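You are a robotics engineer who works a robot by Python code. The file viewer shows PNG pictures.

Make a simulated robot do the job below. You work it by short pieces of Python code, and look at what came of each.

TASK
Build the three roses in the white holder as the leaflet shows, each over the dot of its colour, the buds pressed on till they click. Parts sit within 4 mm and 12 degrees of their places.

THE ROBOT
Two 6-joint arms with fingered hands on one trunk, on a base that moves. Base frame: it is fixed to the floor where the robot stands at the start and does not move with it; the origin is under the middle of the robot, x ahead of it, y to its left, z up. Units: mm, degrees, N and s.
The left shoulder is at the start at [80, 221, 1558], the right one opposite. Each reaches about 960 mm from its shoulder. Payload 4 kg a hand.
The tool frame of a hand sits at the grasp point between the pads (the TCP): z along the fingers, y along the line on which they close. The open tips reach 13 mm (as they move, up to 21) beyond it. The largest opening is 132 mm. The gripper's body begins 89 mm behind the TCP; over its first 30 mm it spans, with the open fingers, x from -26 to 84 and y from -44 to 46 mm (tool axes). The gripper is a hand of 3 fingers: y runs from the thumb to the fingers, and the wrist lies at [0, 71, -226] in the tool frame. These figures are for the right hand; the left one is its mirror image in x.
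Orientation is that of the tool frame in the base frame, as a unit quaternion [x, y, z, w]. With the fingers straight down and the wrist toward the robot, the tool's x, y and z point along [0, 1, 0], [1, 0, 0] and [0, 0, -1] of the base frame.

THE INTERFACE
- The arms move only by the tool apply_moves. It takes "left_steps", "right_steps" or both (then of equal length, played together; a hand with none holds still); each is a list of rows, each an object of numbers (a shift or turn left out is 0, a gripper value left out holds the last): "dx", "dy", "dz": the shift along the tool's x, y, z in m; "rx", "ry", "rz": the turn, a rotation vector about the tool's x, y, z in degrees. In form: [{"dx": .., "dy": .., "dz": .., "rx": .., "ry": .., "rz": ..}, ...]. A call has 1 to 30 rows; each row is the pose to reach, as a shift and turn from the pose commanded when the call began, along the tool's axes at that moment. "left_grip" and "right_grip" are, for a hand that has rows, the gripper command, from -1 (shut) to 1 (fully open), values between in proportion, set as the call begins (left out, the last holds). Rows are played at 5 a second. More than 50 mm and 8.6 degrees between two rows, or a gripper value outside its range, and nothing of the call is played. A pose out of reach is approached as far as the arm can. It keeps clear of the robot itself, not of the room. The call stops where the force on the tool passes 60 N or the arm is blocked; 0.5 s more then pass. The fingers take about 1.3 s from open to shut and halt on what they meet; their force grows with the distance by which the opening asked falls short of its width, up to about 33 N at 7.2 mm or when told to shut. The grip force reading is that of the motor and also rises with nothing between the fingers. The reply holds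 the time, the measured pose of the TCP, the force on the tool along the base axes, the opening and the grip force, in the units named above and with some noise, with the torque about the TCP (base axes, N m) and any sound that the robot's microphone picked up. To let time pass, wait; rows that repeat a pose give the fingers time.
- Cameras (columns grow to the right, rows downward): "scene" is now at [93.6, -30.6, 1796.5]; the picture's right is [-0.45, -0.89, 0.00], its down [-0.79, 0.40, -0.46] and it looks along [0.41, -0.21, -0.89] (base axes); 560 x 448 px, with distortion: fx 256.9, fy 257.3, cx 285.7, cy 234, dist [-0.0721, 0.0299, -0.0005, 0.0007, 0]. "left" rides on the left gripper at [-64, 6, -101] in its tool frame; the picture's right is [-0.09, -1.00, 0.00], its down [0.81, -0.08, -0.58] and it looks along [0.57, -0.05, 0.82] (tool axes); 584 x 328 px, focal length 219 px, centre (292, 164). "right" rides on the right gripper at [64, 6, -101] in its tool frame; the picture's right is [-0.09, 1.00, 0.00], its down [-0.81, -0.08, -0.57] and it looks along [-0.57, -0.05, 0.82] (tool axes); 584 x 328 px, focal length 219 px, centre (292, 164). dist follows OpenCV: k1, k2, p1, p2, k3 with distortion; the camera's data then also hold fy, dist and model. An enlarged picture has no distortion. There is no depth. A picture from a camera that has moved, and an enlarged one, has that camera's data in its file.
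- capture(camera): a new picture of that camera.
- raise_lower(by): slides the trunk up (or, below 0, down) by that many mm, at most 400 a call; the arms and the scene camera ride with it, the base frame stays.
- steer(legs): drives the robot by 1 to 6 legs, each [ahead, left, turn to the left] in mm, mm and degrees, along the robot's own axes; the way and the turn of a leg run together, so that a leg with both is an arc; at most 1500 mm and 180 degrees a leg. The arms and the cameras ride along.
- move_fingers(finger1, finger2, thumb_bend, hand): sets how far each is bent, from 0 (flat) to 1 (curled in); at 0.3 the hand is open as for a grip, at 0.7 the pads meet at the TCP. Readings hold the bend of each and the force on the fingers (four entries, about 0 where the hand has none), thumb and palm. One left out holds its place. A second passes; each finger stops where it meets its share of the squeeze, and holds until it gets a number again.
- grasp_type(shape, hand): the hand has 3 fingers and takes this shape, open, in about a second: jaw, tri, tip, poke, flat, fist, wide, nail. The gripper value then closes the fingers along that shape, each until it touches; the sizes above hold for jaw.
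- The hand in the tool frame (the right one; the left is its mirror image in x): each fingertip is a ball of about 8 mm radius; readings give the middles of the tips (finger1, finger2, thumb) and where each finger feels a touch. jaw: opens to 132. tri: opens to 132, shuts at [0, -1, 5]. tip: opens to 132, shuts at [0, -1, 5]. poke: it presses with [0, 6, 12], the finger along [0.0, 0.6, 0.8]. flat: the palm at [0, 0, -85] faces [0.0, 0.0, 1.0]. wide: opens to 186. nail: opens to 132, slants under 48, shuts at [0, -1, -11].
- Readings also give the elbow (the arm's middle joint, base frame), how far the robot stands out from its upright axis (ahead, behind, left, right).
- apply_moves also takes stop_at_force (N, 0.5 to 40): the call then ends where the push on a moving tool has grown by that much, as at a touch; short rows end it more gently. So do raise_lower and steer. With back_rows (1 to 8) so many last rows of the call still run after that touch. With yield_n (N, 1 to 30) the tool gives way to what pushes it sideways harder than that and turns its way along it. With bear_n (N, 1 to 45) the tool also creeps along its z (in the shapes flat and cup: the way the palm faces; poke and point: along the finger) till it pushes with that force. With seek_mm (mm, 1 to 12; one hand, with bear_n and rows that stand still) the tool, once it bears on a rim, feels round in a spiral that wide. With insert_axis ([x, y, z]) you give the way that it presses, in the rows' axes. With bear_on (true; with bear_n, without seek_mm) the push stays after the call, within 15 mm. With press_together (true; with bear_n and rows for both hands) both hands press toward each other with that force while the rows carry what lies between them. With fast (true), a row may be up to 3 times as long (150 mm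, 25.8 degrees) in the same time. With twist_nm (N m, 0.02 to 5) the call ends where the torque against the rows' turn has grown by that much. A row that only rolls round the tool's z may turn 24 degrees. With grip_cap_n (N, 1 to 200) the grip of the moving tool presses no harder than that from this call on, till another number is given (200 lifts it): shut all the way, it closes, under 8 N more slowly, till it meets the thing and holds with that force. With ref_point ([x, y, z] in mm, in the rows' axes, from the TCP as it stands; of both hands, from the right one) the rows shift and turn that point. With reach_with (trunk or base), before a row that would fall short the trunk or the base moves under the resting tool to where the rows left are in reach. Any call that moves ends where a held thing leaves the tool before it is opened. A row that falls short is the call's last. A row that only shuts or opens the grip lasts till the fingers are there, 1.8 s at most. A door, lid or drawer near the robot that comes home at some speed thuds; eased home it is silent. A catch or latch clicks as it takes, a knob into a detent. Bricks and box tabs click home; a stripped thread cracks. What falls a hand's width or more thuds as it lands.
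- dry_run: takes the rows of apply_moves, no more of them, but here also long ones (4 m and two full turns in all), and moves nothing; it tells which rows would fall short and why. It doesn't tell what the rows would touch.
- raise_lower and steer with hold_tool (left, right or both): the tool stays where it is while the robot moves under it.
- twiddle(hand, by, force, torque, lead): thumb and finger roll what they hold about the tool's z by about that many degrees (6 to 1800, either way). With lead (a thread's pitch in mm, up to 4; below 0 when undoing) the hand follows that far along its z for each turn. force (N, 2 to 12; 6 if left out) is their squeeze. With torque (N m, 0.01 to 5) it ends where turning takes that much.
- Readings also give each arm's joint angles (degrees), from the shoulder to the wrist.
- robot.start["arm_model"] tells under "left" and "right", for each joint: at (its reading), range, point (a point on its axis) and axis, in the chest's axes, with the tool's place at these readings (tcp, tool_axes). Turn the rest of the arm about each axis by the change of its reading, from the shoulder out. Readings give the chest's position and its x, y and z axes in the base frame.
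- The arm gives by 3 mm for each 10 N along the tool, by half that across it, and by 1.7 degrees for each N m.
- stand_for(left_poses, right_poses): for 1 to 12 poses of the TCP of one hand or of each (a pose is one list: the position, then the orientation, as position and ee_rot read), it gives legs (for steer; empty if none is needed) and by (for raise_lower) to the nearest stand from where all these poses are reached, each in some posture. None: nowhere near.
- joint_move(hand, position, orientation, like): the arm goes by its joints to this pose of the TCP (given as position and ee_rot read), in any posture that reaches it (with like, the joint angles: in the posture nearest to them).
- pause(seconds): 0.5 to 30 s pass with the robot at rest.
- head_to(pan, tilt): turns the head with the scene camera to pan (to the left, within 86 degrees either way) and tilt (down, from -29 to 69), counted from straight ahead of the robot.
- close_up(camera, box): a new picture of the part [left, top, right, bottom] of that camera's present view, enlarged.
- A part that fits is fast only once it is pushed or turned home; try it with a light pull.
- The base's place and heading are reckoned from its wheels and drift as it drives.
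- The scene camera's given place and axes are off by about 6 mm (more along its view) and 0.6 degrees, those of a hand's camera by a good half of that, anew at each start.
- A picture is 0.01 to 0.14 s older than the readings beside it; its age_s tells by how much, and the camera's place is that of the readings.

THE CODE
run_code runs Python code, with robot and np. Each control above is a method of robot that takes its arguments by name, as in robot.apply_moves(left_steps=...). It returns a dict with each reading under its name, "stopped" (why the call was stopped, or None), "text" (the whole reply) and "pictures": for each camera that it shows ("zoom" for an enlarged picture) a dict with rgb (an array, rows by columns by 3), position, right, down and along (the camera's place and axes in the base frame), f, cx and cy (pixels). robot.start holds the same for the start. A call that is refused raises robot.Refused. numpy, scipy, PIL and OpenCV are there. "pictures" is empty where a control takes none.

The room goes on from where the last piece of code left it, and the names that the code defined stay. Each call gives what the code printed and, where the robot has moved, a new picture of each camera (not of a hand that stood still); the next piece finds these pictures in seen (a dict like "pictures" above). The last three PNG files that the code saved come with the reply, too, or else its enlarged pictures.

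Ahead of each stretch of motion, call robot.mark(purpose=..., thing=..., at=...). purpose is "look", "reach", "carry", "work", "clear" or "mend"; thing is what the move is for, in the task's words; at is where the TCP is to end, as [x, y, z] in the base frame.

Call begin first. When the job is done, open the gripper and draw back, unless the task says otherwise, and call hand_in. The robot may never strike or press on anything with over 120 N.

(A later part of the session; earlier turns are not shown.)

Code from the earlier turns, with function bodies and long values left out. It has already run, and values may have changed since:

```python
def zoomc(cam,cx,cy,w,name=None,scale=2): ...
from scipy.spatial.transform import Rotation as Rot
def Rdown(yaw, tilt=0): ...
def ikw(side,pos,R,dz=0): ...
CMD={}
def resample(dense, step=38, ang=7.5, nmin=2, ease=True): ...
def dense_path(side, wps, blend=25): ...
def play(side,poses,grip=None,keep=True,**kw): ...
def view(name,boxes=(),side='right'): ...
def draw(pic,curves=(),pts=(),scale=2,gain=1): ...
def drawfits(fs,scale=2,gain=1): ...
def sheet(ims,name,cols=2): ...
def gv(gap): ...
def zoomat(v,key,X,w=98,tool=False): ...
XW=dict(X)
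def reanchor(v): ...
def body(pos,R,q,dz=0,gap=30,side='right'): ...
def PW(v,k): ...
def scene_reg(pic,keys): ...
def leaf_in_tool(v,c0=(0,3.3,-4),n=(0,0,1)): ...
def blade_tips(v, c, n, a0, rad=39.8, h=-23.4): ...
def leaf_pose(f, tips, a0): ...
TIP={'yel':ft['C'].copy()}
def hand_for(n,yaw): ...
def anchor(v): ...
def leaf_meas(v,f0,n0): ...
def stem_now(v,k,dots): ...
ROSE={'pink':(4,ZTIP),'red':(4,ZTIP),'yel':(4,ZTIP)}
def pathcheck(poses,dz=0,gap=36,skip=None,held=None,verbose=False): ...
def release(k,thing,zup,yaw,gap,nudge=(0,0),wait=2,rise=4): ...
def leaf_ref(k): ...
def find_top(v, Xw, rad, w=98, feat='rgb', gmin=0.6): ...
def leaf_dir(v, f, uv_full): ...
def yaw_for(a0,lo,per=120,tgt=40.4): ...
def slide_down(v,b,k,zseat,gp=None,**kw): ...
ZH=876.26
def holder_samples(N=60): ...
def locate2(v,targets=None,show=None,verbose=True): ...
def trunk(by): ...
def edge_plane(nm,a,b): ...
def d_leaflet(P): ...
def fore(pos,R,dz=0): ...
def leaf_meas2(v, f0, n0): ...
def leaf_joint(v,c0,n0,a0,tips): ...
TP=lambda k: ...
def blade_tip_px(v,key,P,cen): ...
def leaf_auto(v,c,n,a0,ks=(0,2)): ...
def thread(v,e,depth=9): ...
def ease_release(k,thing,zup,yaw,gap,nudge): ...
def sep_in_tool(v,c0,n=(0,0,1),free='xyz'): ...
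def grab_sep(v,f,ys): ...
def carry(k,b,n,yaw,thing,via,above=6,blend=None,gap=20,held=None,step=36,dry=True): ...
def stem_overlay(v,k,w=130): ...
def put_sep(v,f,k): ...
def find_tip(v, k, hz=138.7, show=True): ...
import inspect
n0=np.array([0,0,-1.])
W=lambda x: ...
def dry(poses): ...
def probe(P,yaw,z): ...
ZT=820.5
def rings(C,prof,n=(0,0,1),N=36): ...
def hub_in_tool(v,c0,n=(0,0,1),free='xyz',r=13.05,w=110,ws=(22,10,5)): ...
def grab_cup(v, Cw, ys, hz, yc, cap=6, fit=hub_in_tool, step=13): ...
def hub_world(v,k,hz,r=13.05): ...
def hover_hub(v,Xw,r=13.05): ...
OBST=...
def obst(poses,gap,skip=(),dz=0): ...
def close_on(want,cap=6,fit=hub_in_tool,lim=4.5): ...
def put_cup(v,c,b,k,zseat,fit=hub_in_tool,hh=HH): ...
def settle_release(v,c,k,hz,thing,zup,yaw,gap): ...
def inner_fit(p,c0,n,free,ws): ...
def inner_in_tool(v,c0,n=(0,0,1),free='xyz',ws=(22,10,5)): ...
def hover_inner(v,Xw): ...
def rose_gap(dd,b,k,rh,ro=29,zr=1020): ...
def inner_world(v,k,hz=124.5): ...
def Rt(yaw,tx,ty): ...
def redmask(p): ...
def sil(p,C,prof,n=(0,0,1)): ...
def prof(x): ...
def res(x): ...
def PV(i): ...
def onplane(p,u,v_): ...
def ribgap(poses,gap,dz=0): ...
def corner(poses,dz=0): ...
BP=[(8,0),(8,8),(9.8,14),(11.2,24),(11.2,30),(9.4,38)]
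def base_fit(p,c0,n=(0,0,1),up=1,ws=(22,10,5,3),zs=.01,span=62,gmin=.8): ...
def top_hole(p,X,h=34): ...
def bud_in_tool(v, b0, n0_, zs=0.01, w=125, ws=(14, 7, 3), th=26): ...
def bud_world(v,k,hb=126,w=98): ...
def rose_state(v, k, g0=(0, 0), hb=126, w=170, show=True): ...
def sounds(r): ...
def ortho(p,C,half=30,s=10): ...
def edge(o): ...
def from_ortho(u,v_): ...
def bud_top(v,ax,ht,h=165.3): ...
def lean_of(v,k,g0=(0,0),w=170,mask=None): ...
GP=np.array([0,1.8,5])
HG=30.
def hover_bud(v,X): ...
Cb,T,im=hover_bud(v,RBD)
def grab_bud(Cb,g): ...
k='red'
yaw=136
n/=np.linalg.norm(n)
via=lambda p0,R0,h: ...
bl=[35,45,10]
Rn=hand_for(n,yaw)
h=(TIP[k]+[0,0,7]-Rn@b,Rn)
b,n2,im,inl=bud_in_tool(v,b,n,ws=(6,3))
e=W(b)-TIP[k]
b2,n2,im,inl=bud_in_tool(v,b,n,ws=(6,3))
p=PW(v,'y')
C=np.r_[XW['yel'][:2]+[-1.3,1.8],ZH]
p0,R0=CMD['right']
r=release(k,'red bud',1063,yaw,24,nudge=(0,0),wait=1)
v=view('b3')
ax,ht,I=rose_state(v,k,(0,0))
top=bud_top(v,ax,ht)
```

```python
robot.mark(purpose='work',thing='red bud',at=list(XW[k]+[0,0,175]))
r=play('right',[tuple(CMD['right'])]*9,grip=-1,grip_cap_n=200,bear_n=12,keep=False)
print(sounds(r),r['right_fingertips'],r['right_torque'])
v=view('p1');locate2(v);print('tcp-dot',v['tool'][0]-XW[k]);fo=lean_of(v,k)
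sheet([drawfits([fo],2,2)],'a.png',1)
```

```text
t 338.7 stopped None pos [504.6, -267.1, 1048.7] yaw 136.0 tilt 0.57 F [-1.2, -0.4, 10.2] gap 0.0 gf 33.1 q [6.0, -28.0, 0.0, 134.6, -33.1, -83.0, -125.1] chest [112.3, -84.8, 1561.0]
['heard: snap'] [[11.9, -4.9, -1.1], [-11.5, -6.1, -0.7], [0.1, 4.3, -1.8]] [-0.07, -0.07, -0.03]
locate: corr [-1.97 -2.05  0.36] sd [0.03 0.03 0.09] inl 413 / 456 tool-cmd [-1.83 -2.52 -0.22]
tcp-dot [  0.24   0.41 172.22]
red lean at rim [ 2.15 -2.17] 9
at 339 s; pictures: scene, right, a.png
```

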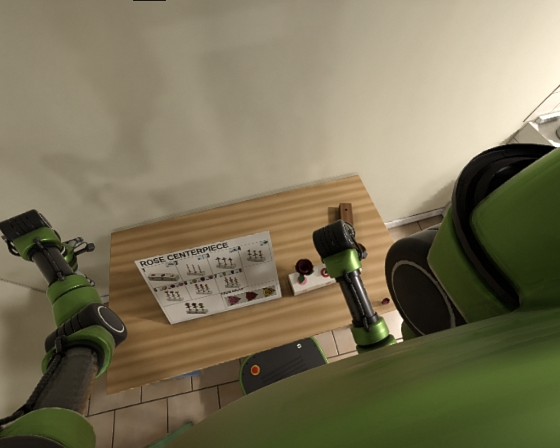

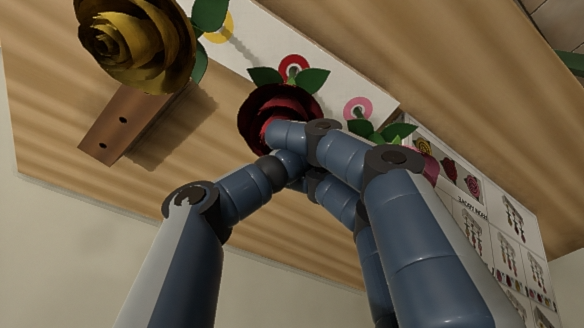

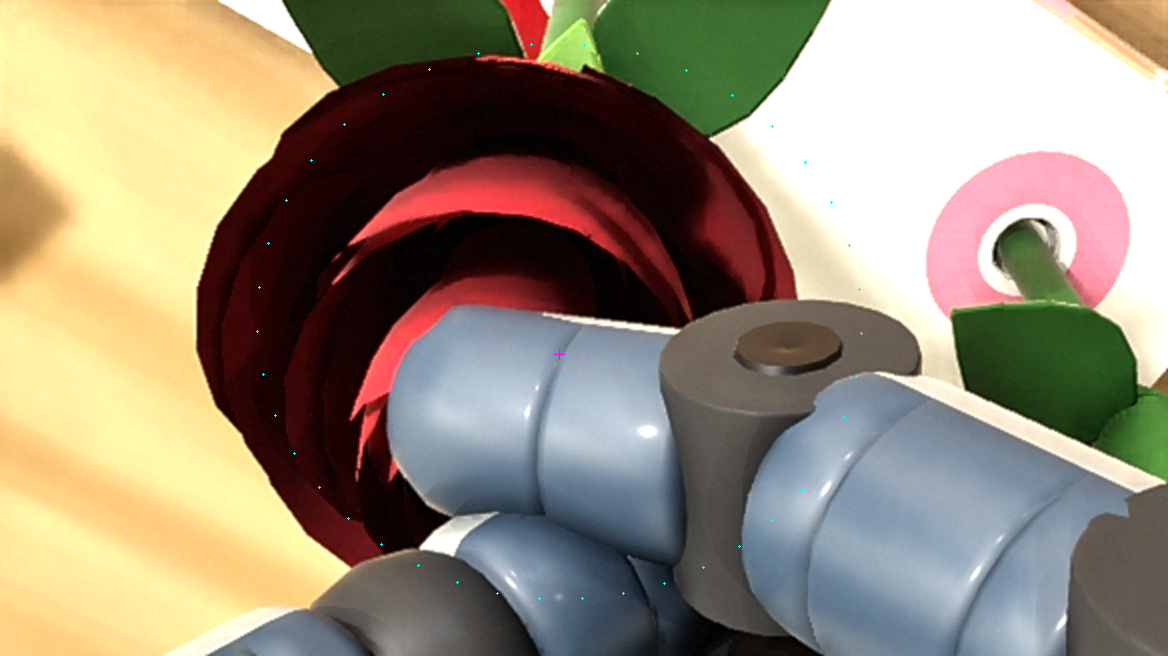

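```python
fo=lean_of(v,k,(6,-5));L=(fo['C']-XW[k])[:2];R=Rdown(136);print('in tool',R[:2,:2].T@L)
p0,R0=CMD['right'];d=np.r_[-L*1.15*.72,0]
r=play('right',[(p0+d*s_,R0) for s_ in (0,.2,.5,.8,1,1)],bear_n=4,keep=False)
print(sounds(r),r['right_fingertips'])
v=view('p1');locate2(v);print('tcp-dot',v['tool'][0]-XW[k]);fo=lean_of(v,k,L*.2)
sheet([drawfits([fo],2,2)],'a.png',1)
```

```text
red lean at rim [ 6.44 -5.75] 37
in tool [-0.34 -8.63]
t 340.2 stopped None pos [499.2, -263.8, 1050.1] yaw 136.1 tilt 0.58 F [0.3, -0.1, 3.7] gap 0.0 gf 33.0 q [4.1, -28.7, 0.0, 135.2, -33.7, -84.1, -123.6] chest [112.7, -86.2, 1562.1]
[] [[11.9, -4.9, -1.1], [-12.0, -5.9, 0.1], [0.2, 4.6, -2.0]]
locate: corr [-1.81 -0.99 -0.14] sd [0.03 0.03 0.08] inl 437 / 471 tool-cmd [-2.08 -0.94 -0.79]
tcp-dot [ -5.41   5.29 173.05]
red lean at rim [ 1.43 -1.38] 33
at 340 s; pictures: scene, right, a.png
```

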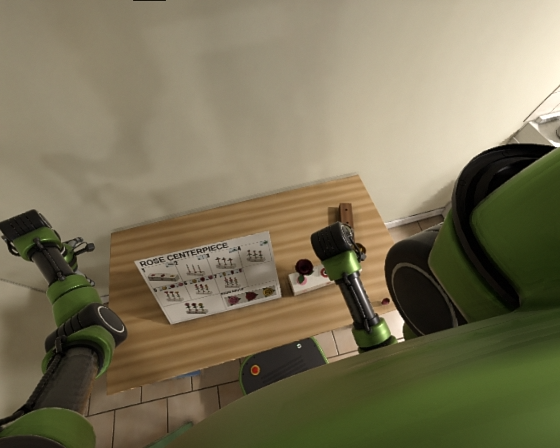

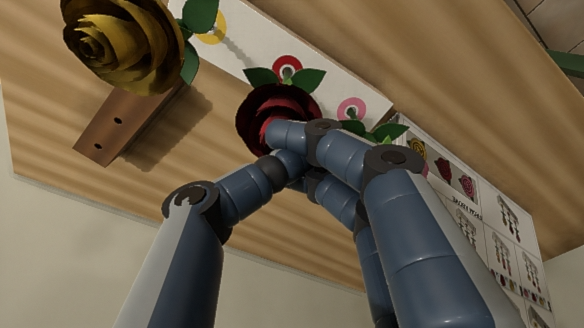

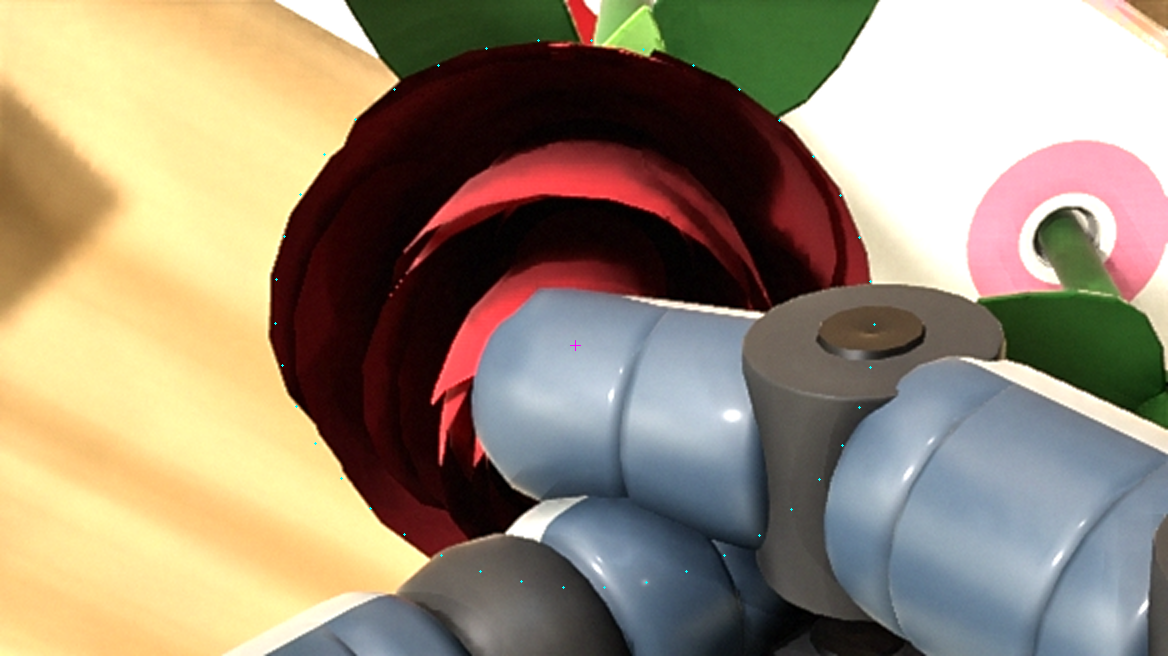

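```python
anchor(v);p0,R0=CMD['right'];d=np.array([-1.,1.,0])
robot.mark(purpose='clear',thing='red bud',at=list(p0+[0,0,18]))
r=play('right',[(p0+d+[0,0,z],R0) for z in (0,0,1.5,4,11,19)]);print(sounds(r))
v=view('p2');locate2(v);print('tcp-dot',v['tool'][0]-XW[k]);fo=lean_of(v,k)
zoomat(v,'y',XW['yel']+[0,0,148],170);p=PW(v,'y');C=np.r_[XW['yel'][:2]+[-1.3,1.8],ZH]
sheet([drawfits([fo],1,2),draw(p,rings(C,[(28,142.5),(19,151),(9.4,162.7)]),[C+[0,0,162.7]],1,1.4)],'a.png')
```

```text
t 342.5 stopped None pos [499.4, -262.0, 1066.4] yaw 136.1 tilt 0.36 F [-0.3, 0.7, -0.4] gap 0.0 gf 32.4 q [3.8, -28.1, 0.0, 137.7, -33.6, -86.9, -125.1] chest [112.9, -86.3, 1562.1]
   meas-cmd [ 3.28  1.74 -1.91] [-0.05  0.22  0.02]
[]
locate: corr [-1.9  -0.5  -0.75] sd [0.03 0.03 0.1 ] inl 407 / 452 tool-cmd [-0.61  0.14 -2.48]
tcp-dot [ -7.01   6.43 189.57]
red lean at rim [-1.42 -0.17] 38
at 342 s; pictures: scene, right, a.png
```

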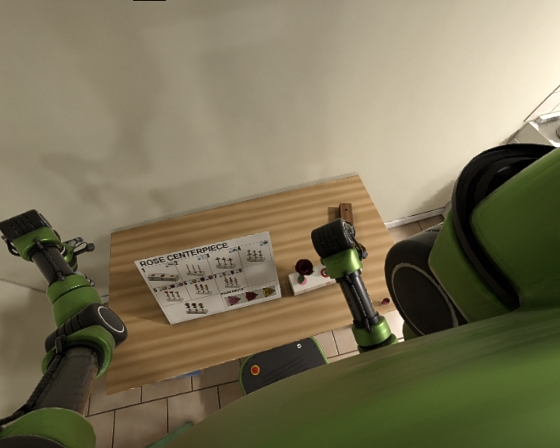

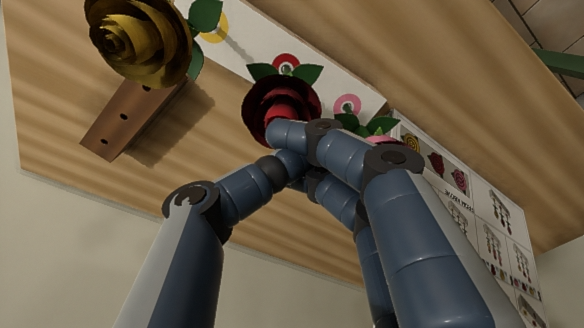

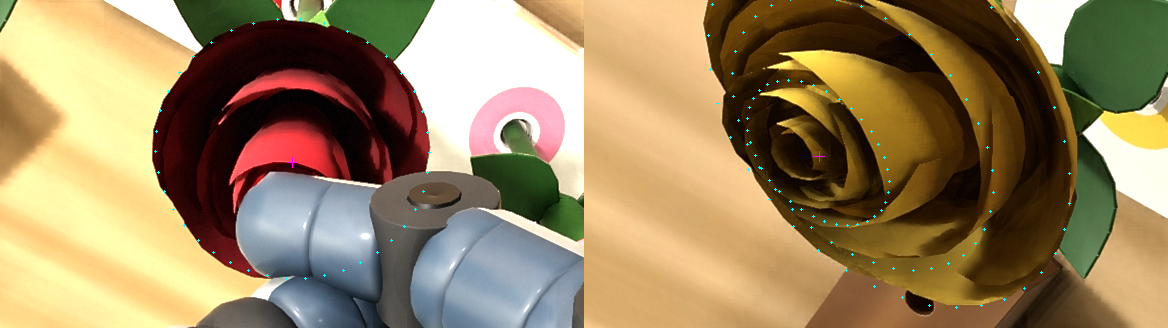

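```python
anchor(v);ROSE['red']=(26,1042.)
PB=np.r_[370.8,-474.3,ZT]
for ys in (70,80,90,100,110):
    R=Rdown(ys);hv=(PB+[0,0,HG+29]-R@GP,R);g=(PB+[0,0,HG]-R@GP,R)
    for wp in ([(np.r_[425,-275,1064],130),(np.r_[385,-340,975],112),(np.r_[372,-465,925],ys)],
               [(np.r_[430,-290,1066],126),(np.r_[390,-390,985],102),(np.r_[372,-470,925],ys)]):
        ps=resample(dense_path('right',wp+[hv],blend=35),step=38)
        print(ys,len(ps),pathcheck(ps+[g],gap=40),dry(ps+[g])[:130])
```

```text
70 13 {'j': 6, 'leaflet': 173, 'wall': 419, 'rose': 10} right hand would fall short: row 5, 6, 7, 8, 9, 10, 11, 12, 13, 14 (row 5: the arm would meet the robot's body; short by 22.0 mm a
70 12 {'j': 6, 'leaflet': 175, 'wall': 419, 'rose': 11} right hand would fall short: row 4, 5, 6, 7, 8, 9, 10, 11, 12, 13 (row 4: the arm would meet the robot's body; short by 28.0 mm an
80 12 {'j': 6, 'leaflet': 173, 'wall': 418, 'rose': 10} right hand would fall short: row 5, 6, 7, 8, 9, 10, 11, 12, 13 (row 5: the arm would meet the robot's body; short by 17.0 mm and 3
80 11 {'j': 6, 'leaflet': 175, 'wall': 419, 'rose': 11} right hand would fall short: row 4, 5, 6, 7, 8, 9, 10, 11, 12 (row 4: the arm would meet the robot's body; short by 24.0 mm and 4.
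90 11 {'j': 6, 'leaflet': 173, 'wall': 419, 'rose': 10} right hand would fall short: row 5, 6, 7, 8, 9, 10, 11, 12 (row 5: the arm would meet the robot's body; short by 24.0 mm and 4.0 d
90 11 {'j': 6, 'leaflet': 175, 'wall': 419, 'rose': 11} right hand would fall short: row 4, 5, 6, 7, 8, 9, 10, 11, 12 (row 4: the arm would meet the robot's body; short by 24.0 mm and 4.
100 11 {'j': 6, 'leaflet': 173, 'wall': 419, 'rose': 10} right hand would fall short: row 5, 6, 7, 8, 9, 10, 11, 12 (row 5: the arm would meet the robot's body; short by 24.0 mm and 3.0 d
100 11 {'j': 6, 'leaflet': 175, 'wall': 419, 'rose': 11} right hand would fall short: row 4, 5, 6, 7, 8, 9, 10, 11, 12 (row 4: the arm would meet the robot's body; short by 24.0 mm and 4.
110 11 {'j': 6, 'leaflet': 173, 'wall': 419, 'rose': 10} right hand would fall short: row 5, 6, 7, 8, 9, 10, 11, 12 (row 5: the arm would meet the robot's body; short by 24.0 mm and 3.0 d
110 11 {'j': 6, 'leaflet': 175, 'wall': 419, 'rose': 11} right hand would fall short: row 4, 5, 6, 7, 8, 9, 10, 11, 12 (row 4: the arm would meet the robot's body; short by 24.0 mm and 4.
at 342 s; pictures: scene
```

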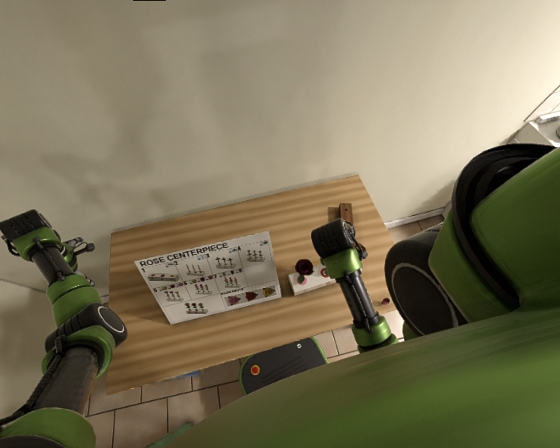

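```python
def pose_list(p,R): return [float(x) for x in p]+[float(x) for x in Rot.from_matrix(R).as_quat()]
for ys in (30,50,70,90):
    R=Rdown(ys);g=(PB+[0,0,HG]-R@GP,R);q,m=ikw('right',*g)
    print(ys,q.round(),round(m),dry([(np.r_[560,-420,1066],Rdown(100)),(np.r_[520,-520,930],Rdown((ys+100)/2)),g]))
for ys in (70,90,110):
    R=Rdown(ys);P=[pose_list(PB+[0,0,z]-R@GP,R) for z in (HG,HG+60)]+[pose_list(XW['pink']+[0,0,z],Rdown(ys+40)) for z in (165,198)]
    s_=robot.stand_for(right_poses=P);print(ys,s_['text'][:300])
```

```text
30 [ 64. -18.   0.  95. -38. -90. -70.] 25 every row is in reach
50 [ 64. -22.   0.  98. -41. -77. -84.] 38 every row is in reach
70 [  65.  -25.    0.  100.  -41.  -62. -100.] 41 every row is in reach
90 [  70.  -28.    0.  102.  -35.  -46. -122.] 37 every row is in reach
70 legs: [[0.0, 75.0, 0.0]]
by: 0.0
90 legs: []
by: 0.0
110 legs: []
by: 0.0
at 342 s; pictures: scene
```

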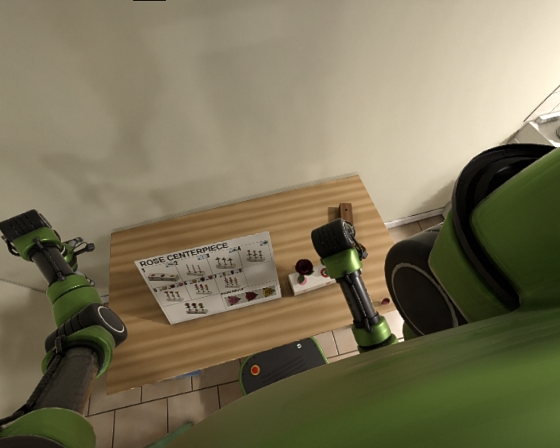

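```python
SH=np.r_[254,-273,0]
def inward(ps,mm):
    o=[]
    for i,(p,R_) in enumerate(ps):
        u=np.r_[(SH-p)[:2],0];o.append((p+u/np.linalg.norm(u)*mm*min(1,(i+1)/3),R_))
    return o
for ys in (55,70,85):
    R=Rdown(ys);hv=(PB+[0,0,HG+29]-R@GP,R);g=(PB+[0,0,HG]-R@GP,R)
    for wp in ([(np.r_[535,-370,1073],108),(np.r_[490,-490,1040],88),(np.r_[385,-482,925],ys)],
               [(np.r_[525,-370,1073],106),(np.r_[460,-475,1040],85),(np.r_[378,-479,925],ys)],
               [(np.r_[500,-370,1073],104),(np.r_[430,-465,1020],80),(np.r_[375,-477,925],ys)]):
        ps=resample(dense_path('right',wp+[hv],blend=[45,45,25]),step=38)
        print(ys,len(ps),pathcheck(ps+[g],gap=40),[dry(inward(ps+[g],m_))[:38][-16:] for m_ in (0,8,16)])
```

```text
55 14 {'j': 10, 'leaflet': 170, 'wall': 383, 'rose': 4} [' row is in reach', ' row is in reach', ' row is in reach']
55 14 {'j': 10, 'leaflet': 169, 'wall': 392, 'rose': 3} [' row is in reach', ' row is in reach', ' row is in reach']
55 14 {'j': 10, 'leaflet': 170, 'wall': 402, 'rose': 2} [' row is in reach', 'short: row 4, 5,', 'short: row 4, 5,']
70 14 {'j': 10, 'leaflet': 170, 'wall': 383, 'rose': 2} [' row is in reach', ' row is in reach', ' row is in reach']
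70 14 {'j': 10, 'leaflet': 169, 'wall': 392, 'rose': 4} [' row is in reach', ' row is in reach', ' row is in reach']
70 13 {'j': 10, 'leaflet': 170, 'wall': 402, 'rose': 0} [' row is in reach', 'short: row 8, 9,', 'short: row 4, 5,']
85 14 {'j': 10, 'leaflet': 170, 'wall': 383, 'rose': 2} [' row is in reach', ' row is in reach', ' row is in reach']
85 14 {'j': 10, 'leaflet': 169, 'wall': 392, 'rose': 4} [' row is in reach', ' row is in reach', ' row is in reach']
85 13 {'j': 10, 'leaflet': 170, 'wall': 402, 'rose': 0} ['short: row 9, 10', 'short: row 8, 9,', 'short: row 4, 5,']
at 342 s; pictures: scene
```

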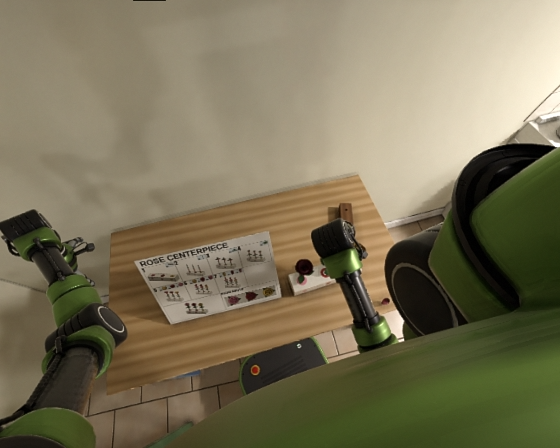

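```python
BUDS=['yel','red']
def rosegap(poses,gap,held=(),skip=None):
    w=999
    for p,R_ in poses:
        q,m=ikw('right',p,R_);S=body(p,R_,q,0,gap)[:,:4]
        if len(held): S=np.vstack([S]+[np.r_[p+R_@np.array(h_[:3],float),h_[3]][None] for h_ in held])
        for kk in XW:
            if kk==skip: continue
            rad=np.hypot(*(S[:,:2]-XW[kk][:2]).T)
            for rr,zt in [(45,975),(32,1020),(22,1029)]+([(14,1043)] if kk in BUDS else []):
                w=min(w,(np.hypot(np.maximum(rad-rr,0),np.maximum(S[:,2]-zt,0))-S[:,3]).min())
    return round(w,1)
ys=72;R=Rdown(ys);hv=(PB+[0,0,HG+29]-R@GP,R);g=(PB+[0,0,HG]-R@GP,R)
wp=[(np.r_[535,-365,1082],108),(np.r_[475,-485,1058],87),(np.r_[379,-479,925],ys)]
dd=dense_path('right',wp+[hv],blend=[45,45,25]);ps=resample(dd,step=38)
print(len(ps),pathcheck(ps+[g],gap=40),rosegap(dd[3:],40),[dry(inward(ps+[g],m_))[:38][-16:] for m_ in (0,8,16)])
assert dry(inward(ps+[g],8)).startswith('every') and rosegap(dd[3:],40)>8
robot.mark(purpose='reach',thing='pink bud',at=[370,-476,ZT+35])
r=play('right',ps,grip=gv(40),grip_cap_n=6);print(sounds(r))
v=view('pbudh');Cb,T,im=hover_bud(v,PB)
sheet([im,draw(PW(v,'c'),rings(Cb,[BP[0],BP[3],BP[5]],N=24),[Cb+[0,0,38]],1,2)],'a.png')
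```

```text
14 {'j': 10, 'leaflet': 169, 'wall': 384, 'rose': 12} -10.8 [' row is in reach', ' row is in reach', ' row is in reach']
Traceback (most recent call last):
  File "code224", line 17, in <module>
    assert dry(inward(ps+[g],8)).startswith('every') and rosegap(dd[3:],40)>8
           ^^^^^^^^^^^^^^^^^^^^^^^^^^^^^^^^^^^^^^^^^^^^^^^^^^^^^^^^^^^^^^^^^^
AssertionError
at 342 s; pictures: scene
```

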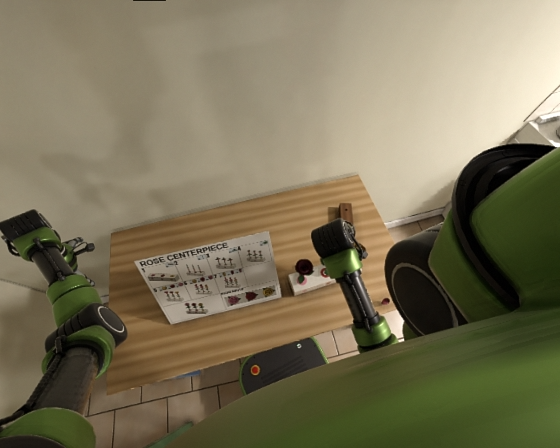

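```python
print([(p.round(),rosegap([(p,R_)],40)) for p,R_ in dd[::4]])
```

```text
[(array([ 496., -264., 1066.]), np.float64(10.7)), (array([ 504., -285., 1069.]), np.float64(12.4)), (array([ 512., -307., 1073.]), np.float64(15.8)), (array([ 522., -333., 1077.]), np.float64(20.8)), (array([ 526., -369., 1078.]), np.float64(22.3)), (array([ 515., -405., 1074.]), np.float64(17.1)), (array([ 508., -419., 1071.]), np.float64(17.5)), (array([ 500., -434., 1068.]), np.float64(26.3)), (array([ 490., -454., 1064.]), np.float64(36.2)), (array([ 471., -477., 1048.]), np.float64(9.9)), (array([ 449., -483., 1022.]), np.float64(-9.0)), (array([ 429., -482.,  994.]), np.float64(-5.0)), (array([ 409., -481.,  966.]), np.float64(5.2)), (array([ 390., -480.,  941.]), np.float64(11.0)), (array([ 381., -479.,  923.]), np.float64(17.2)), (array([ 375., -478.,  905.]), np.float64(14.8)), (array([ 373., -477.,  897.]), np.float64(13.8)), (array([ 371., -476.,  890.]), np.float64(13.8))]
at 342 s; pictures: none, as the robot has not moved
```

```python
print({k_:np.round(x_) for k_,x_ in XW.items()})
src=inspect.getsource(rosegap).replace('for kk in XW:',"for kk in ('pink','red','yel'):");exec(src)
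print(rosegap(dd[3:],40))
```

```text
{'c3': array([ 646., -398.,  940.]), 'leaf2': array([797., -41., 851.]), 'leaf3': array([ 458., -537.,  851.]), 'pink': array([ 485., -177.,  876.]), 'rFL': array([ 616., -368.,  861.]), 'rFR': array([ 608., -416.,  861.]), 'red': array([ 503., -270.,  876.]), 'rout': array([ 744., -239.,  827.]), 'sep1': array([ 828., -160.,  833.]), 't1': array([ 775., -419., 1007.]), 't2': array([ 710., -408., 1007.]), 't3': array([ 646., -398., 1007.]), 'tab': array([ 988., -541.,  821.]), 'yel': array([ 520., -363.,  876.]), 'yout': array([ 884., -327.,  827.])}
12.4
at 342 s; pictures: none, as the robot has not moved
```

```python
robot.mark(purpose='reach',thing='pink bud',at=[370,-476,ZT+35])
r=play('right',ps,grip=gv(40),grip_cap_n=6);print(sounds(r))
v=view('pbudh');Cb,T,im=hover_bud(v,PB)
sheet([im,draw(PW(v,'c'),rings(Cb,[BP[0],BP[3],BP[5]],N=24),[Cb+[0,0,38]],1,2)],'a.png')
```

```text
t 345.7 stopped None pos [372.4, -477.3, 885.8] yaw 72.1 tilt 0.57 F [-0.1, 0.1, -0.1] gap 41.3 gf 0.2 q [66.1, -26.8, 0.0, 106.5, -39.5, -64.0, -105.7] chest [113.1, -86.4, 1562.1]
   meas-cmd [ 2.16 -1.29  1.3 ] [-0.4   0.41  0.05]
[]
top gives [ 370.41 -474.96  820.5 ] base [ 370.78 -474.82  820.5 ] 32 39
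at 346 s; pictures: scene, right, a.png
```

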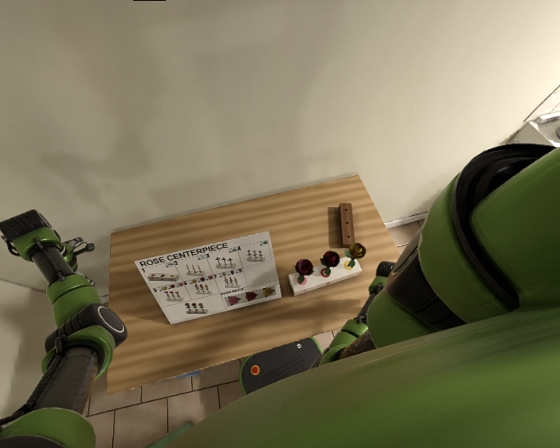

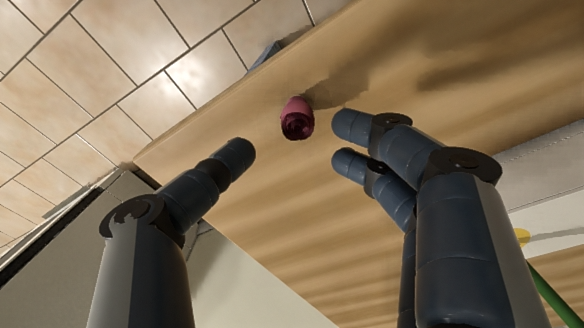

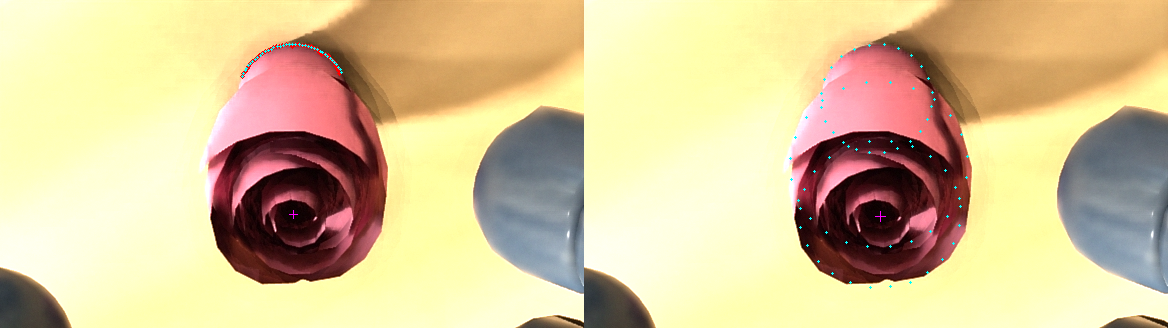

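```python
SC1=zoomc('scene',328,268,94,'b.png',2)
anchor(v);g=(Cb+[0,0,HG+.5]-R@GP,R)
v,b,n=grab_bud(Cb,g)
```

```text
t 346.9 stopped None pos [370.3, -476.1, 856.8] yaw 72.1 tilt 0.00 F [0.2, 0.9, 0.5] gap 41.3 gf 0.0 q [66.8, -25.6, 0.0, 100.8, -40.3, -59.9, -103.2] chest [113.0, -86.4, 1562.1]
   meas-cmd [0.08 0.43 0.8 ] [-0.    0.    0.05]
bud bottom [-0.36  0.92 35.74] up(deg) [-0.27 -0.15] inl 36 40
d [-0.36 -0.88  0.74]
t 349.6 stopped None pos [371.4, -476.2, 855.3] yaw 72.1 tilt 0.11 F [-0.5, -0.6, 0.6] gap 14.3 gf 6.6 q [66.8, -25.5, 0.0, 100.5, -40.3, -59.8, -103.1] chest [113.0, -86.3, 1562.1]
   meas-cmd [ 1.13  1.04 -0.15] [-0.11  0.02  0.05]
[3.2, 2.7, 0.0, 0.0, 5.8, 0.0] [[8.0, 7.5, 6.0], [-6.5, 9.9, 6.3], [0.7, -9.6, 5.8]] [[11.7, 12.7, 5.5], [-12.2, 12.5, 5.1], [0.1, -15.6, 3.9]]
z 35.11092700987921 34.8305558989117
bud bottom [-0.26  0.23 34.97] up(deg) [ 0.42 -0.77] inl 32 37
axis at z=4.5 [-0.03 -0.18  4.5 ]
at 350 s; pictures: scene, right, b.png, a.png
```

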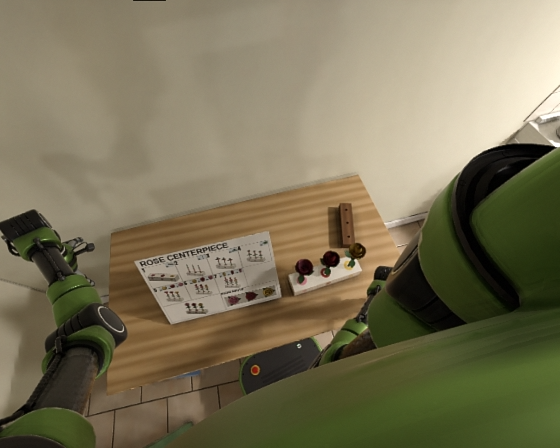

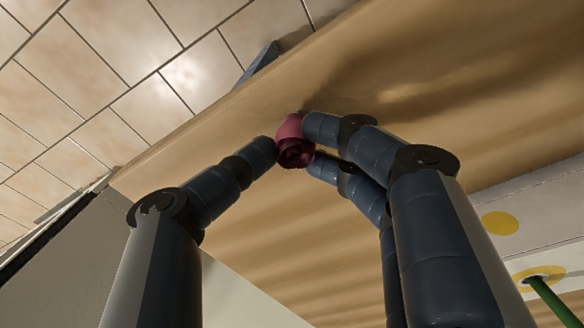

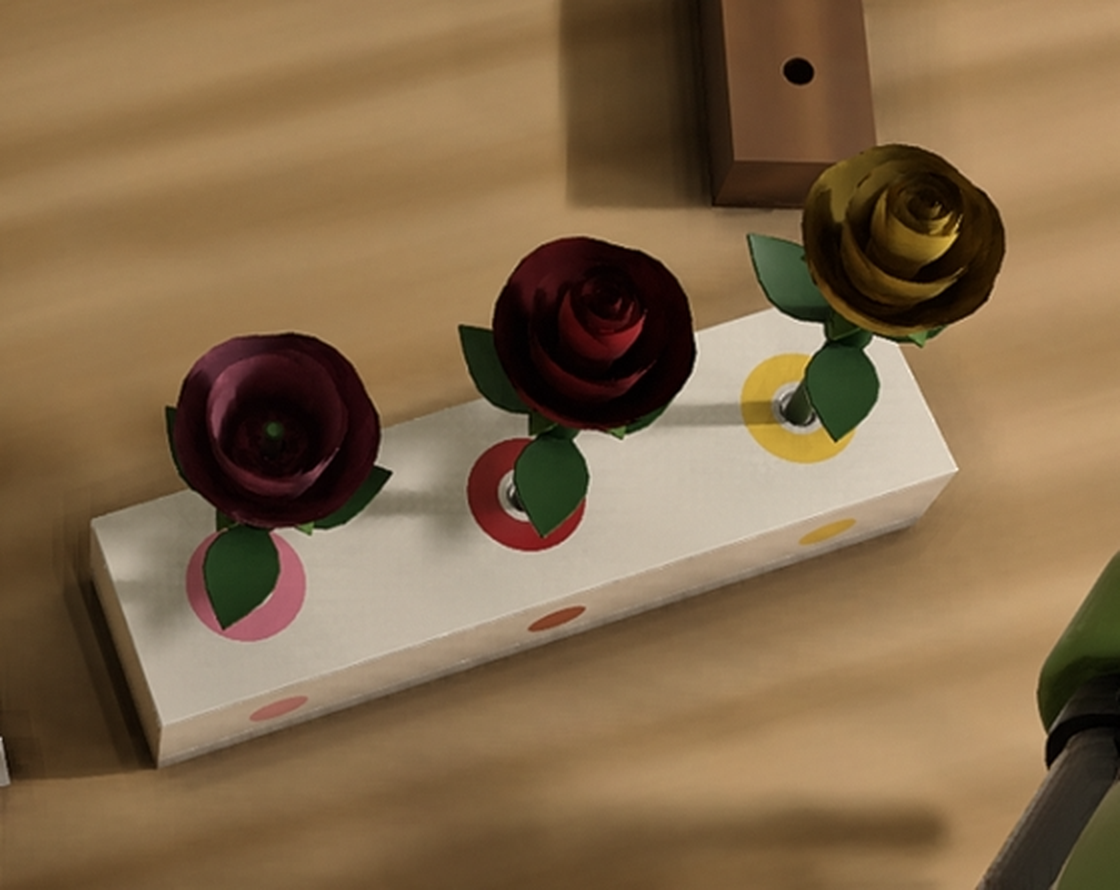

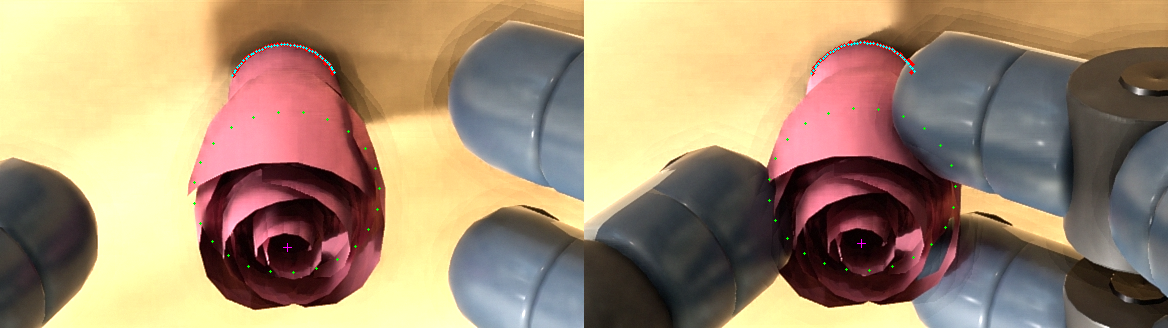

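```python
k='pink';reanchor(v);OBST.pop('pbud',None);n=(n+n0)/2;n/=np.linalg.norm(n)
yaw=146;Rn=hand_for(n,yaw);h=(TIP[k]+[0,0,7]-Rn@b,Rn)
via=lambda p0,R0,h:[(p0+[6,-3,68],R0),(np.r_[490,-490,1060],90),(np.r_[585,-385,1079],110),(np.r_[565,-255,1079],130),(h[0]+[0,0,19],h[1])];bl=[25,45,45,45,11]
dd=dense_path('right',via(*CMD['right'],h)+[h],blend=bl);ps=resample(dd,step=40)
held=[(0,0,10,12),(0,0,27,9)]
print(len(ps),pathcheck(ps,gap=14,skip=k,held=held),rosegap(dd[12:],14,held,skip=k),rose_gap(dd,b,k,8,20,1029),dry(ps),dry(inward(ps,8)))
```

```text
18 {'j': 11, 'leaflet': 101, 'wall': 329, 'rose': 17} 29.1 11.7 every row is in reach every row is in reach
at 350 s; pictures: scene
```

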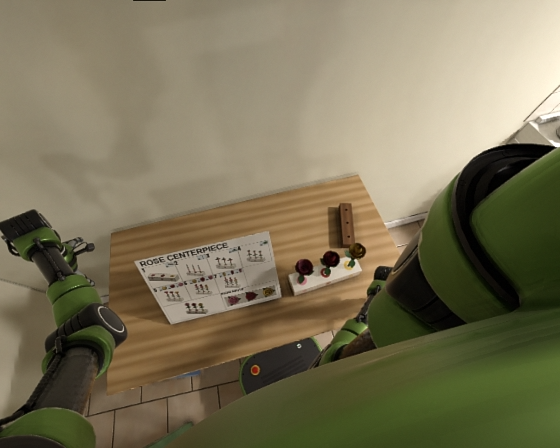

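```python
r=carry(k,b,n,yaw,'pink bud',via,above=7,blend=bl,held=held,gap=14,step=40);print(sounds(r))
v=view('pbudc');locate2(v)
b,n2,im,inl=bud_in_tool(v,b,n,ws=(9,5,3))
e=W(b)-TIP[k];print('e',e,'axis in world',(v['tool'][1]@n2)[:2]*57.3)
zoomat(v,'st',TIP[k]+[0,0,0],150);p=PW(v,'st');C=np.r_[TIP[k][:2],ZH]
sheet([im,draw(p,rings(C,[(28,142.5),(19,151),(3,138.7),(3.6,124.7)]),[],1,2)],'a.png')
```

```text
18 {'j': 11, 'leaflet': 101, 'wall': 329, 'rose': 17}
t 353.7 stopped None pos [486.5, -177.2, 1056.7] yaw 145.8 tilt 0.26 F [0.8, 0.3, 0.3] gap 14.2 gf 5.8 q [-18.1, -25.1, 0.0, 134.4, -38.0, -93.7, -116.0] chest [113.7, -84.9, 1563.1]
   meas-cmd [ 0.75  0.18 -0.23] [ 0.18  0.35 -0.21]
[3.1, 2.7, 0.0, 0.0, 5.4, 0.0] [[7.8, 8.6, 5.4], [-6.9, 9.3, 6.1], [0.3, -10.0, 5.5]] [[11.7, 12.7, 5.5], [-12.2, 12.5, 5.1], [0.1, -15.6, 3.9]]
[]
locate: corr [-1.6 -1.9  0.1] sd [0.06 0.05 0.24] inl 269 / 296 tool-cmd [-0.97 -2.58  0.08]
bud bottom [-0.58 -0.02 34.97] up(deg) [ 1.02 -0.45] inl 35 35
e [-0.67 -2.42  7.08] axis in world [-0.26 -0.75]
at 354 s; pictures: scene, right, a.png
```

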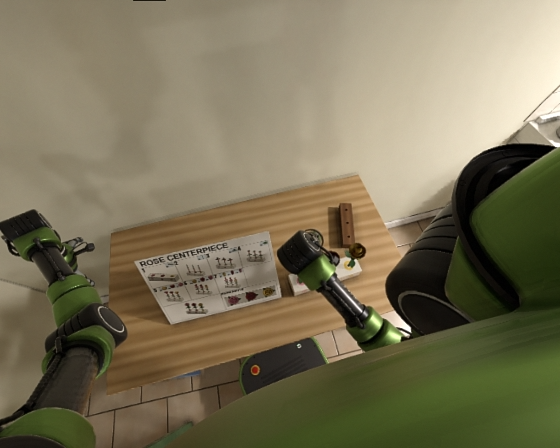

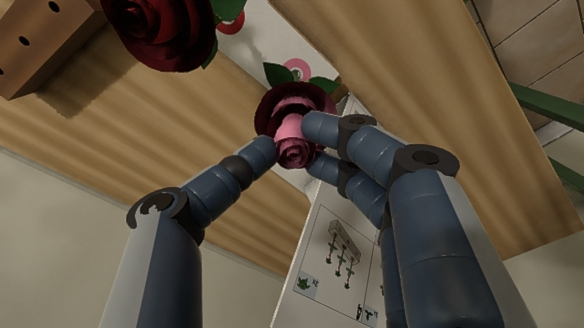

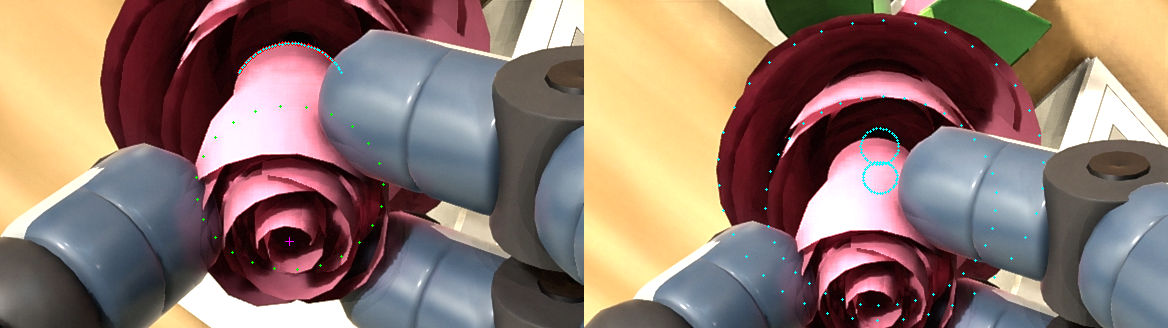

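```python
anchor(v)
r=thread(v,e*[.8,.8,1],7);print(r['right_finger forces'],r.get('right_touch'),sounds(r))
v=view('s1');locate2(v)
b2,n2,im,inl=bud_in_tool(v,b,n,ws=(6,3))
print('base-tip',W(b2)-TIP[k],'base-dot',W(b2)-XW[k]);fo=lean_of(v,k)
sheet([im,drawfits([fo],1,2)],'a.png')
```

```text
t 355.6 stopped None pos [487.7, -175.8, 1044.5] yaw 145.8 tilt 0.26 F [0.2, 0.1, -0.6] gap 14.2 gf 6.9 q [-18.7, -25.2, 0.0, 132.2, -38.0, -92.3, -114.1] chest [113.3, -85.0, 1563.1]
   meas-cmd [2.39 2.22 1.57] [ 0.14  0.21 -0.11]
[3.1, 2.5, 0.0, 0.0, 5.4, 0.1] [[8.5, 8.0, 5.9], [-7.4, 8.6, 6.7], [1.1, -9.8, 4.4]] []
locate: corr [-1.75  0.04  0.63] sd [0.06 0.04 0.21] inl 277 / 297 tool-cmd [-0.58  1.72  1.11]
bud bottom [-0.68 -0.03 34.97] up(deg) [ 1.17 -0.46] inl 34 35
base-tip [-0.69  1.34 -5.89] base-dot [ -0.33   0.78 132.81]
pink lean at rim [0.95 0.6 ] 25
at 356 s; pictures: scene, right, a.png
```

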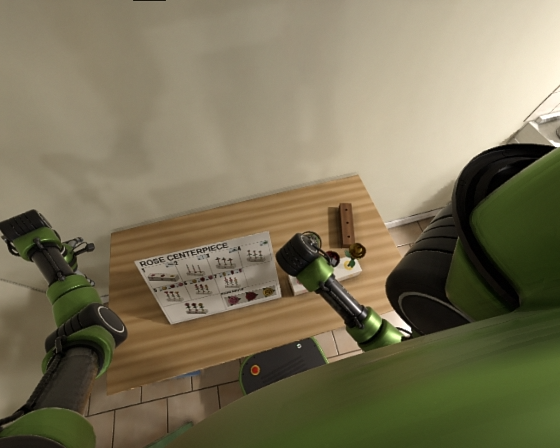

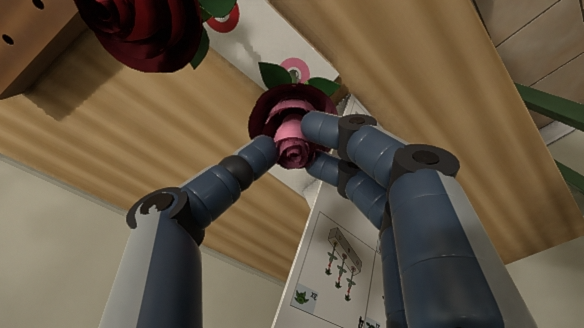

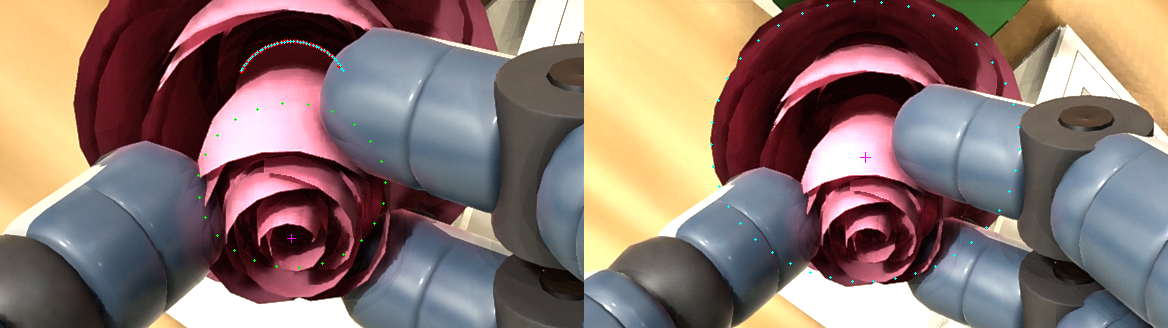

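```python
anchor(v);p0,R0=CMD['right']
robot.mark(purpose='clear',thing='pink bud',at=list(XW[k]+[0,0,188]))
r=play('right',[(p0+[.5,-.9,-.9],R0)]*2,grip=-1,grip_cap_n=1);print(sounds(r))
r=release(k,'pink bud',1064,yaw,24,nudge=(0,0),wait=1);print(sounds(r))
v=view('b3');locate2(v)
ax,ht,I=rose_state(v,k,(0,0));top=bud_top(v,ax,ht,ht);print(top-XW[k],'in tool',v['tool'][1].T@(top-v['tool'][0]));sheet(I,'a.png')
```

```text
t 356.5 stopped None pos [488.2, -177.1, 1043.6] yaw 145.8 tilt 0.26 F [-0.5, -0.5, -0.5] gap 13.8 gf 1.2 q [-18.4, -25.3, 0.0, 132.0, -37.9, -91.9, -114.2] chest [113.3, -85.0, 1563.1]
   meas-cmd [2.97 0.1  0.45] [ 0.08  0.15 -0.02]
[]
{'j': 12, 'leaflet': 97, 'wall': 390, 'rose': 33}
t 358.5 stopped None pos [487.7, -176.7, 1063.4] yaw 145.8 tilt 0.26 F [-0.4, -0.8, -0.3] gap 24.7 gf 0.1 q [-18.4, -24.6, 0.0, 135.3, -38.1, -95.0, -116.5] chest [113.3, -84.9, 1563.1]
   meas-cmd [ 2.24  0.02 -0.6 ] [-0.21  0.15 -0.21]
[]
locate: corr [-1.8  -1.43  0.59] sd [0.06 0.05 0.25] inl 262 / 291 tool-cmd [-0.66 -1.52  0.07]
pink lean at rim [-0.64 -2.3 ] 30 top h 169.3 miss px 2.2
[ -0.93  -2.54 169.3 ] in tool [ 0.96 -0.34 18.51]
at 359 s; pictures: scene, right, a.png
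```

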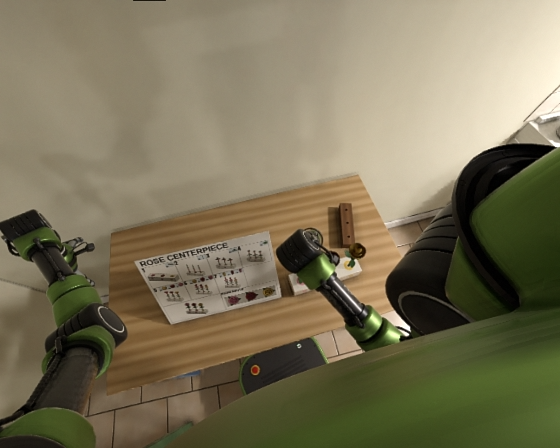

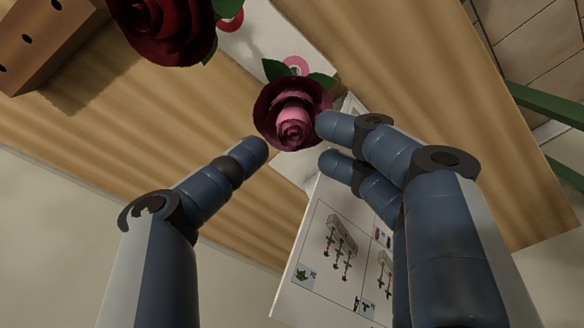

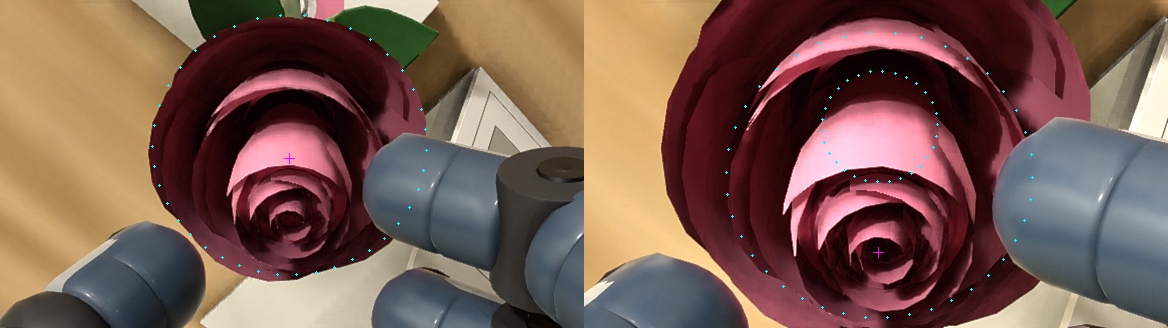

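```python
robot.mark(purpose='work',thing='pink bud',at=list(XW[k]+[0,0,175]))
r=play('right',[tuple(CMD['right'])]*5,grip=-1,grip_cap_n=200);print(sounds(r),r['right_fingertips'])
v=view('p0');locate2(v);fo=lean_of(v,k,(-.6,-2.3));print('tcp-dot',v['tool'][0]-XW[k],'top in tool',v['tool'][1].T@(top-v['tool'][0]))
sheet([drawfits([fo],1,2)],'a.png',1)
```

```text
t 360.7 stopped None pos [487.8, -176.8, 1063.4] yaw 145.8 tilt 0.26 F [-0.4, 0.1, 0.0] gap 0.0 gf 33.1 q [-18.4, -24.6, 0.0, 135.2, -38.1, -95.0, -116.6] chest [113.3, -85.0, 1563.1]
   meas-cmd [ 2.34 -0.08 -0.6 ] [-0.21  0.15 -0.21]
[] [[12.3, -1.8, 1.7], [-12.0, -0.6, 1.9], [-0.5, 2.7, -0.4]]
locate: corr [-1.86 -1.41  0.69] sd [0.06 0.05 0.25] inl 256 / 283 tool-cmd [-0.66 -1.54  0.17]
pink lean at rim [-0.49 -2.13] 29
tcp-dot [ -0.66  -1.54 187.9 ] top in tool [ 0.94 -0.33 18.61]
at 361 s; pictures: scene, right, a.png
```

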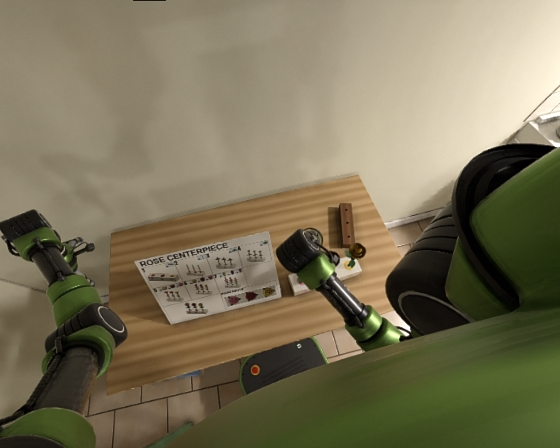

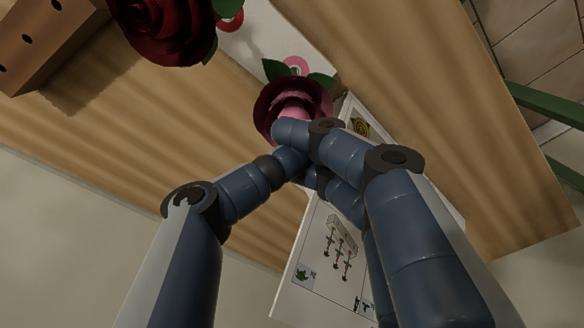

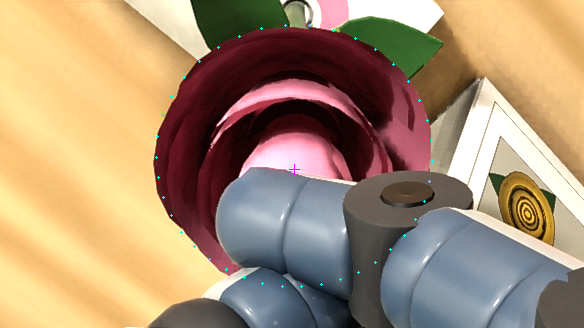

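```python
r=play('right',[tuple(CMD['right'])]*7,bear_n=11,keep=False)
print(sounds(r),r['right_fingertips'],r['right_torque'])
v=view('p1');locate2(v);print('tcp-dot',v['tool'][0]-XW[k]);fo=lean_of(v,k,(0,-1))
sheet([drawfits([fo],2,2)],'a.png',1)
```

```text
t 362.4 stopped None pos [488.2, -173.9, 1050.1] yaw 146.2 tilt 0.32 F [-0.1, 0.5, 9.5] gap 0.0 gf 32.8 q [-18.5, -25.2, 0.0, 133.1, -37.9, -92.3, -115.1] chest [111.9, -85.4, 1562.3]
['heard: snap'] [[12.0, -4.7, 1.0], [-12.2, -2.0, 0.0], [0.1, 4.0, -2.5]] [0.03, -0.03, -0.01]
locate: corr [-2.5  -2.51  0.24] sd [0.06 0.04 0.21] inl 295 / 313 tool-cmd [-2.56 -2.83 -0.05]
tcp-dot [  0.18  -0.01 173.79]
pink lean at rim [ 1.23 -1.55] 33
at 362 s; pictures: scene, right, a.png
```

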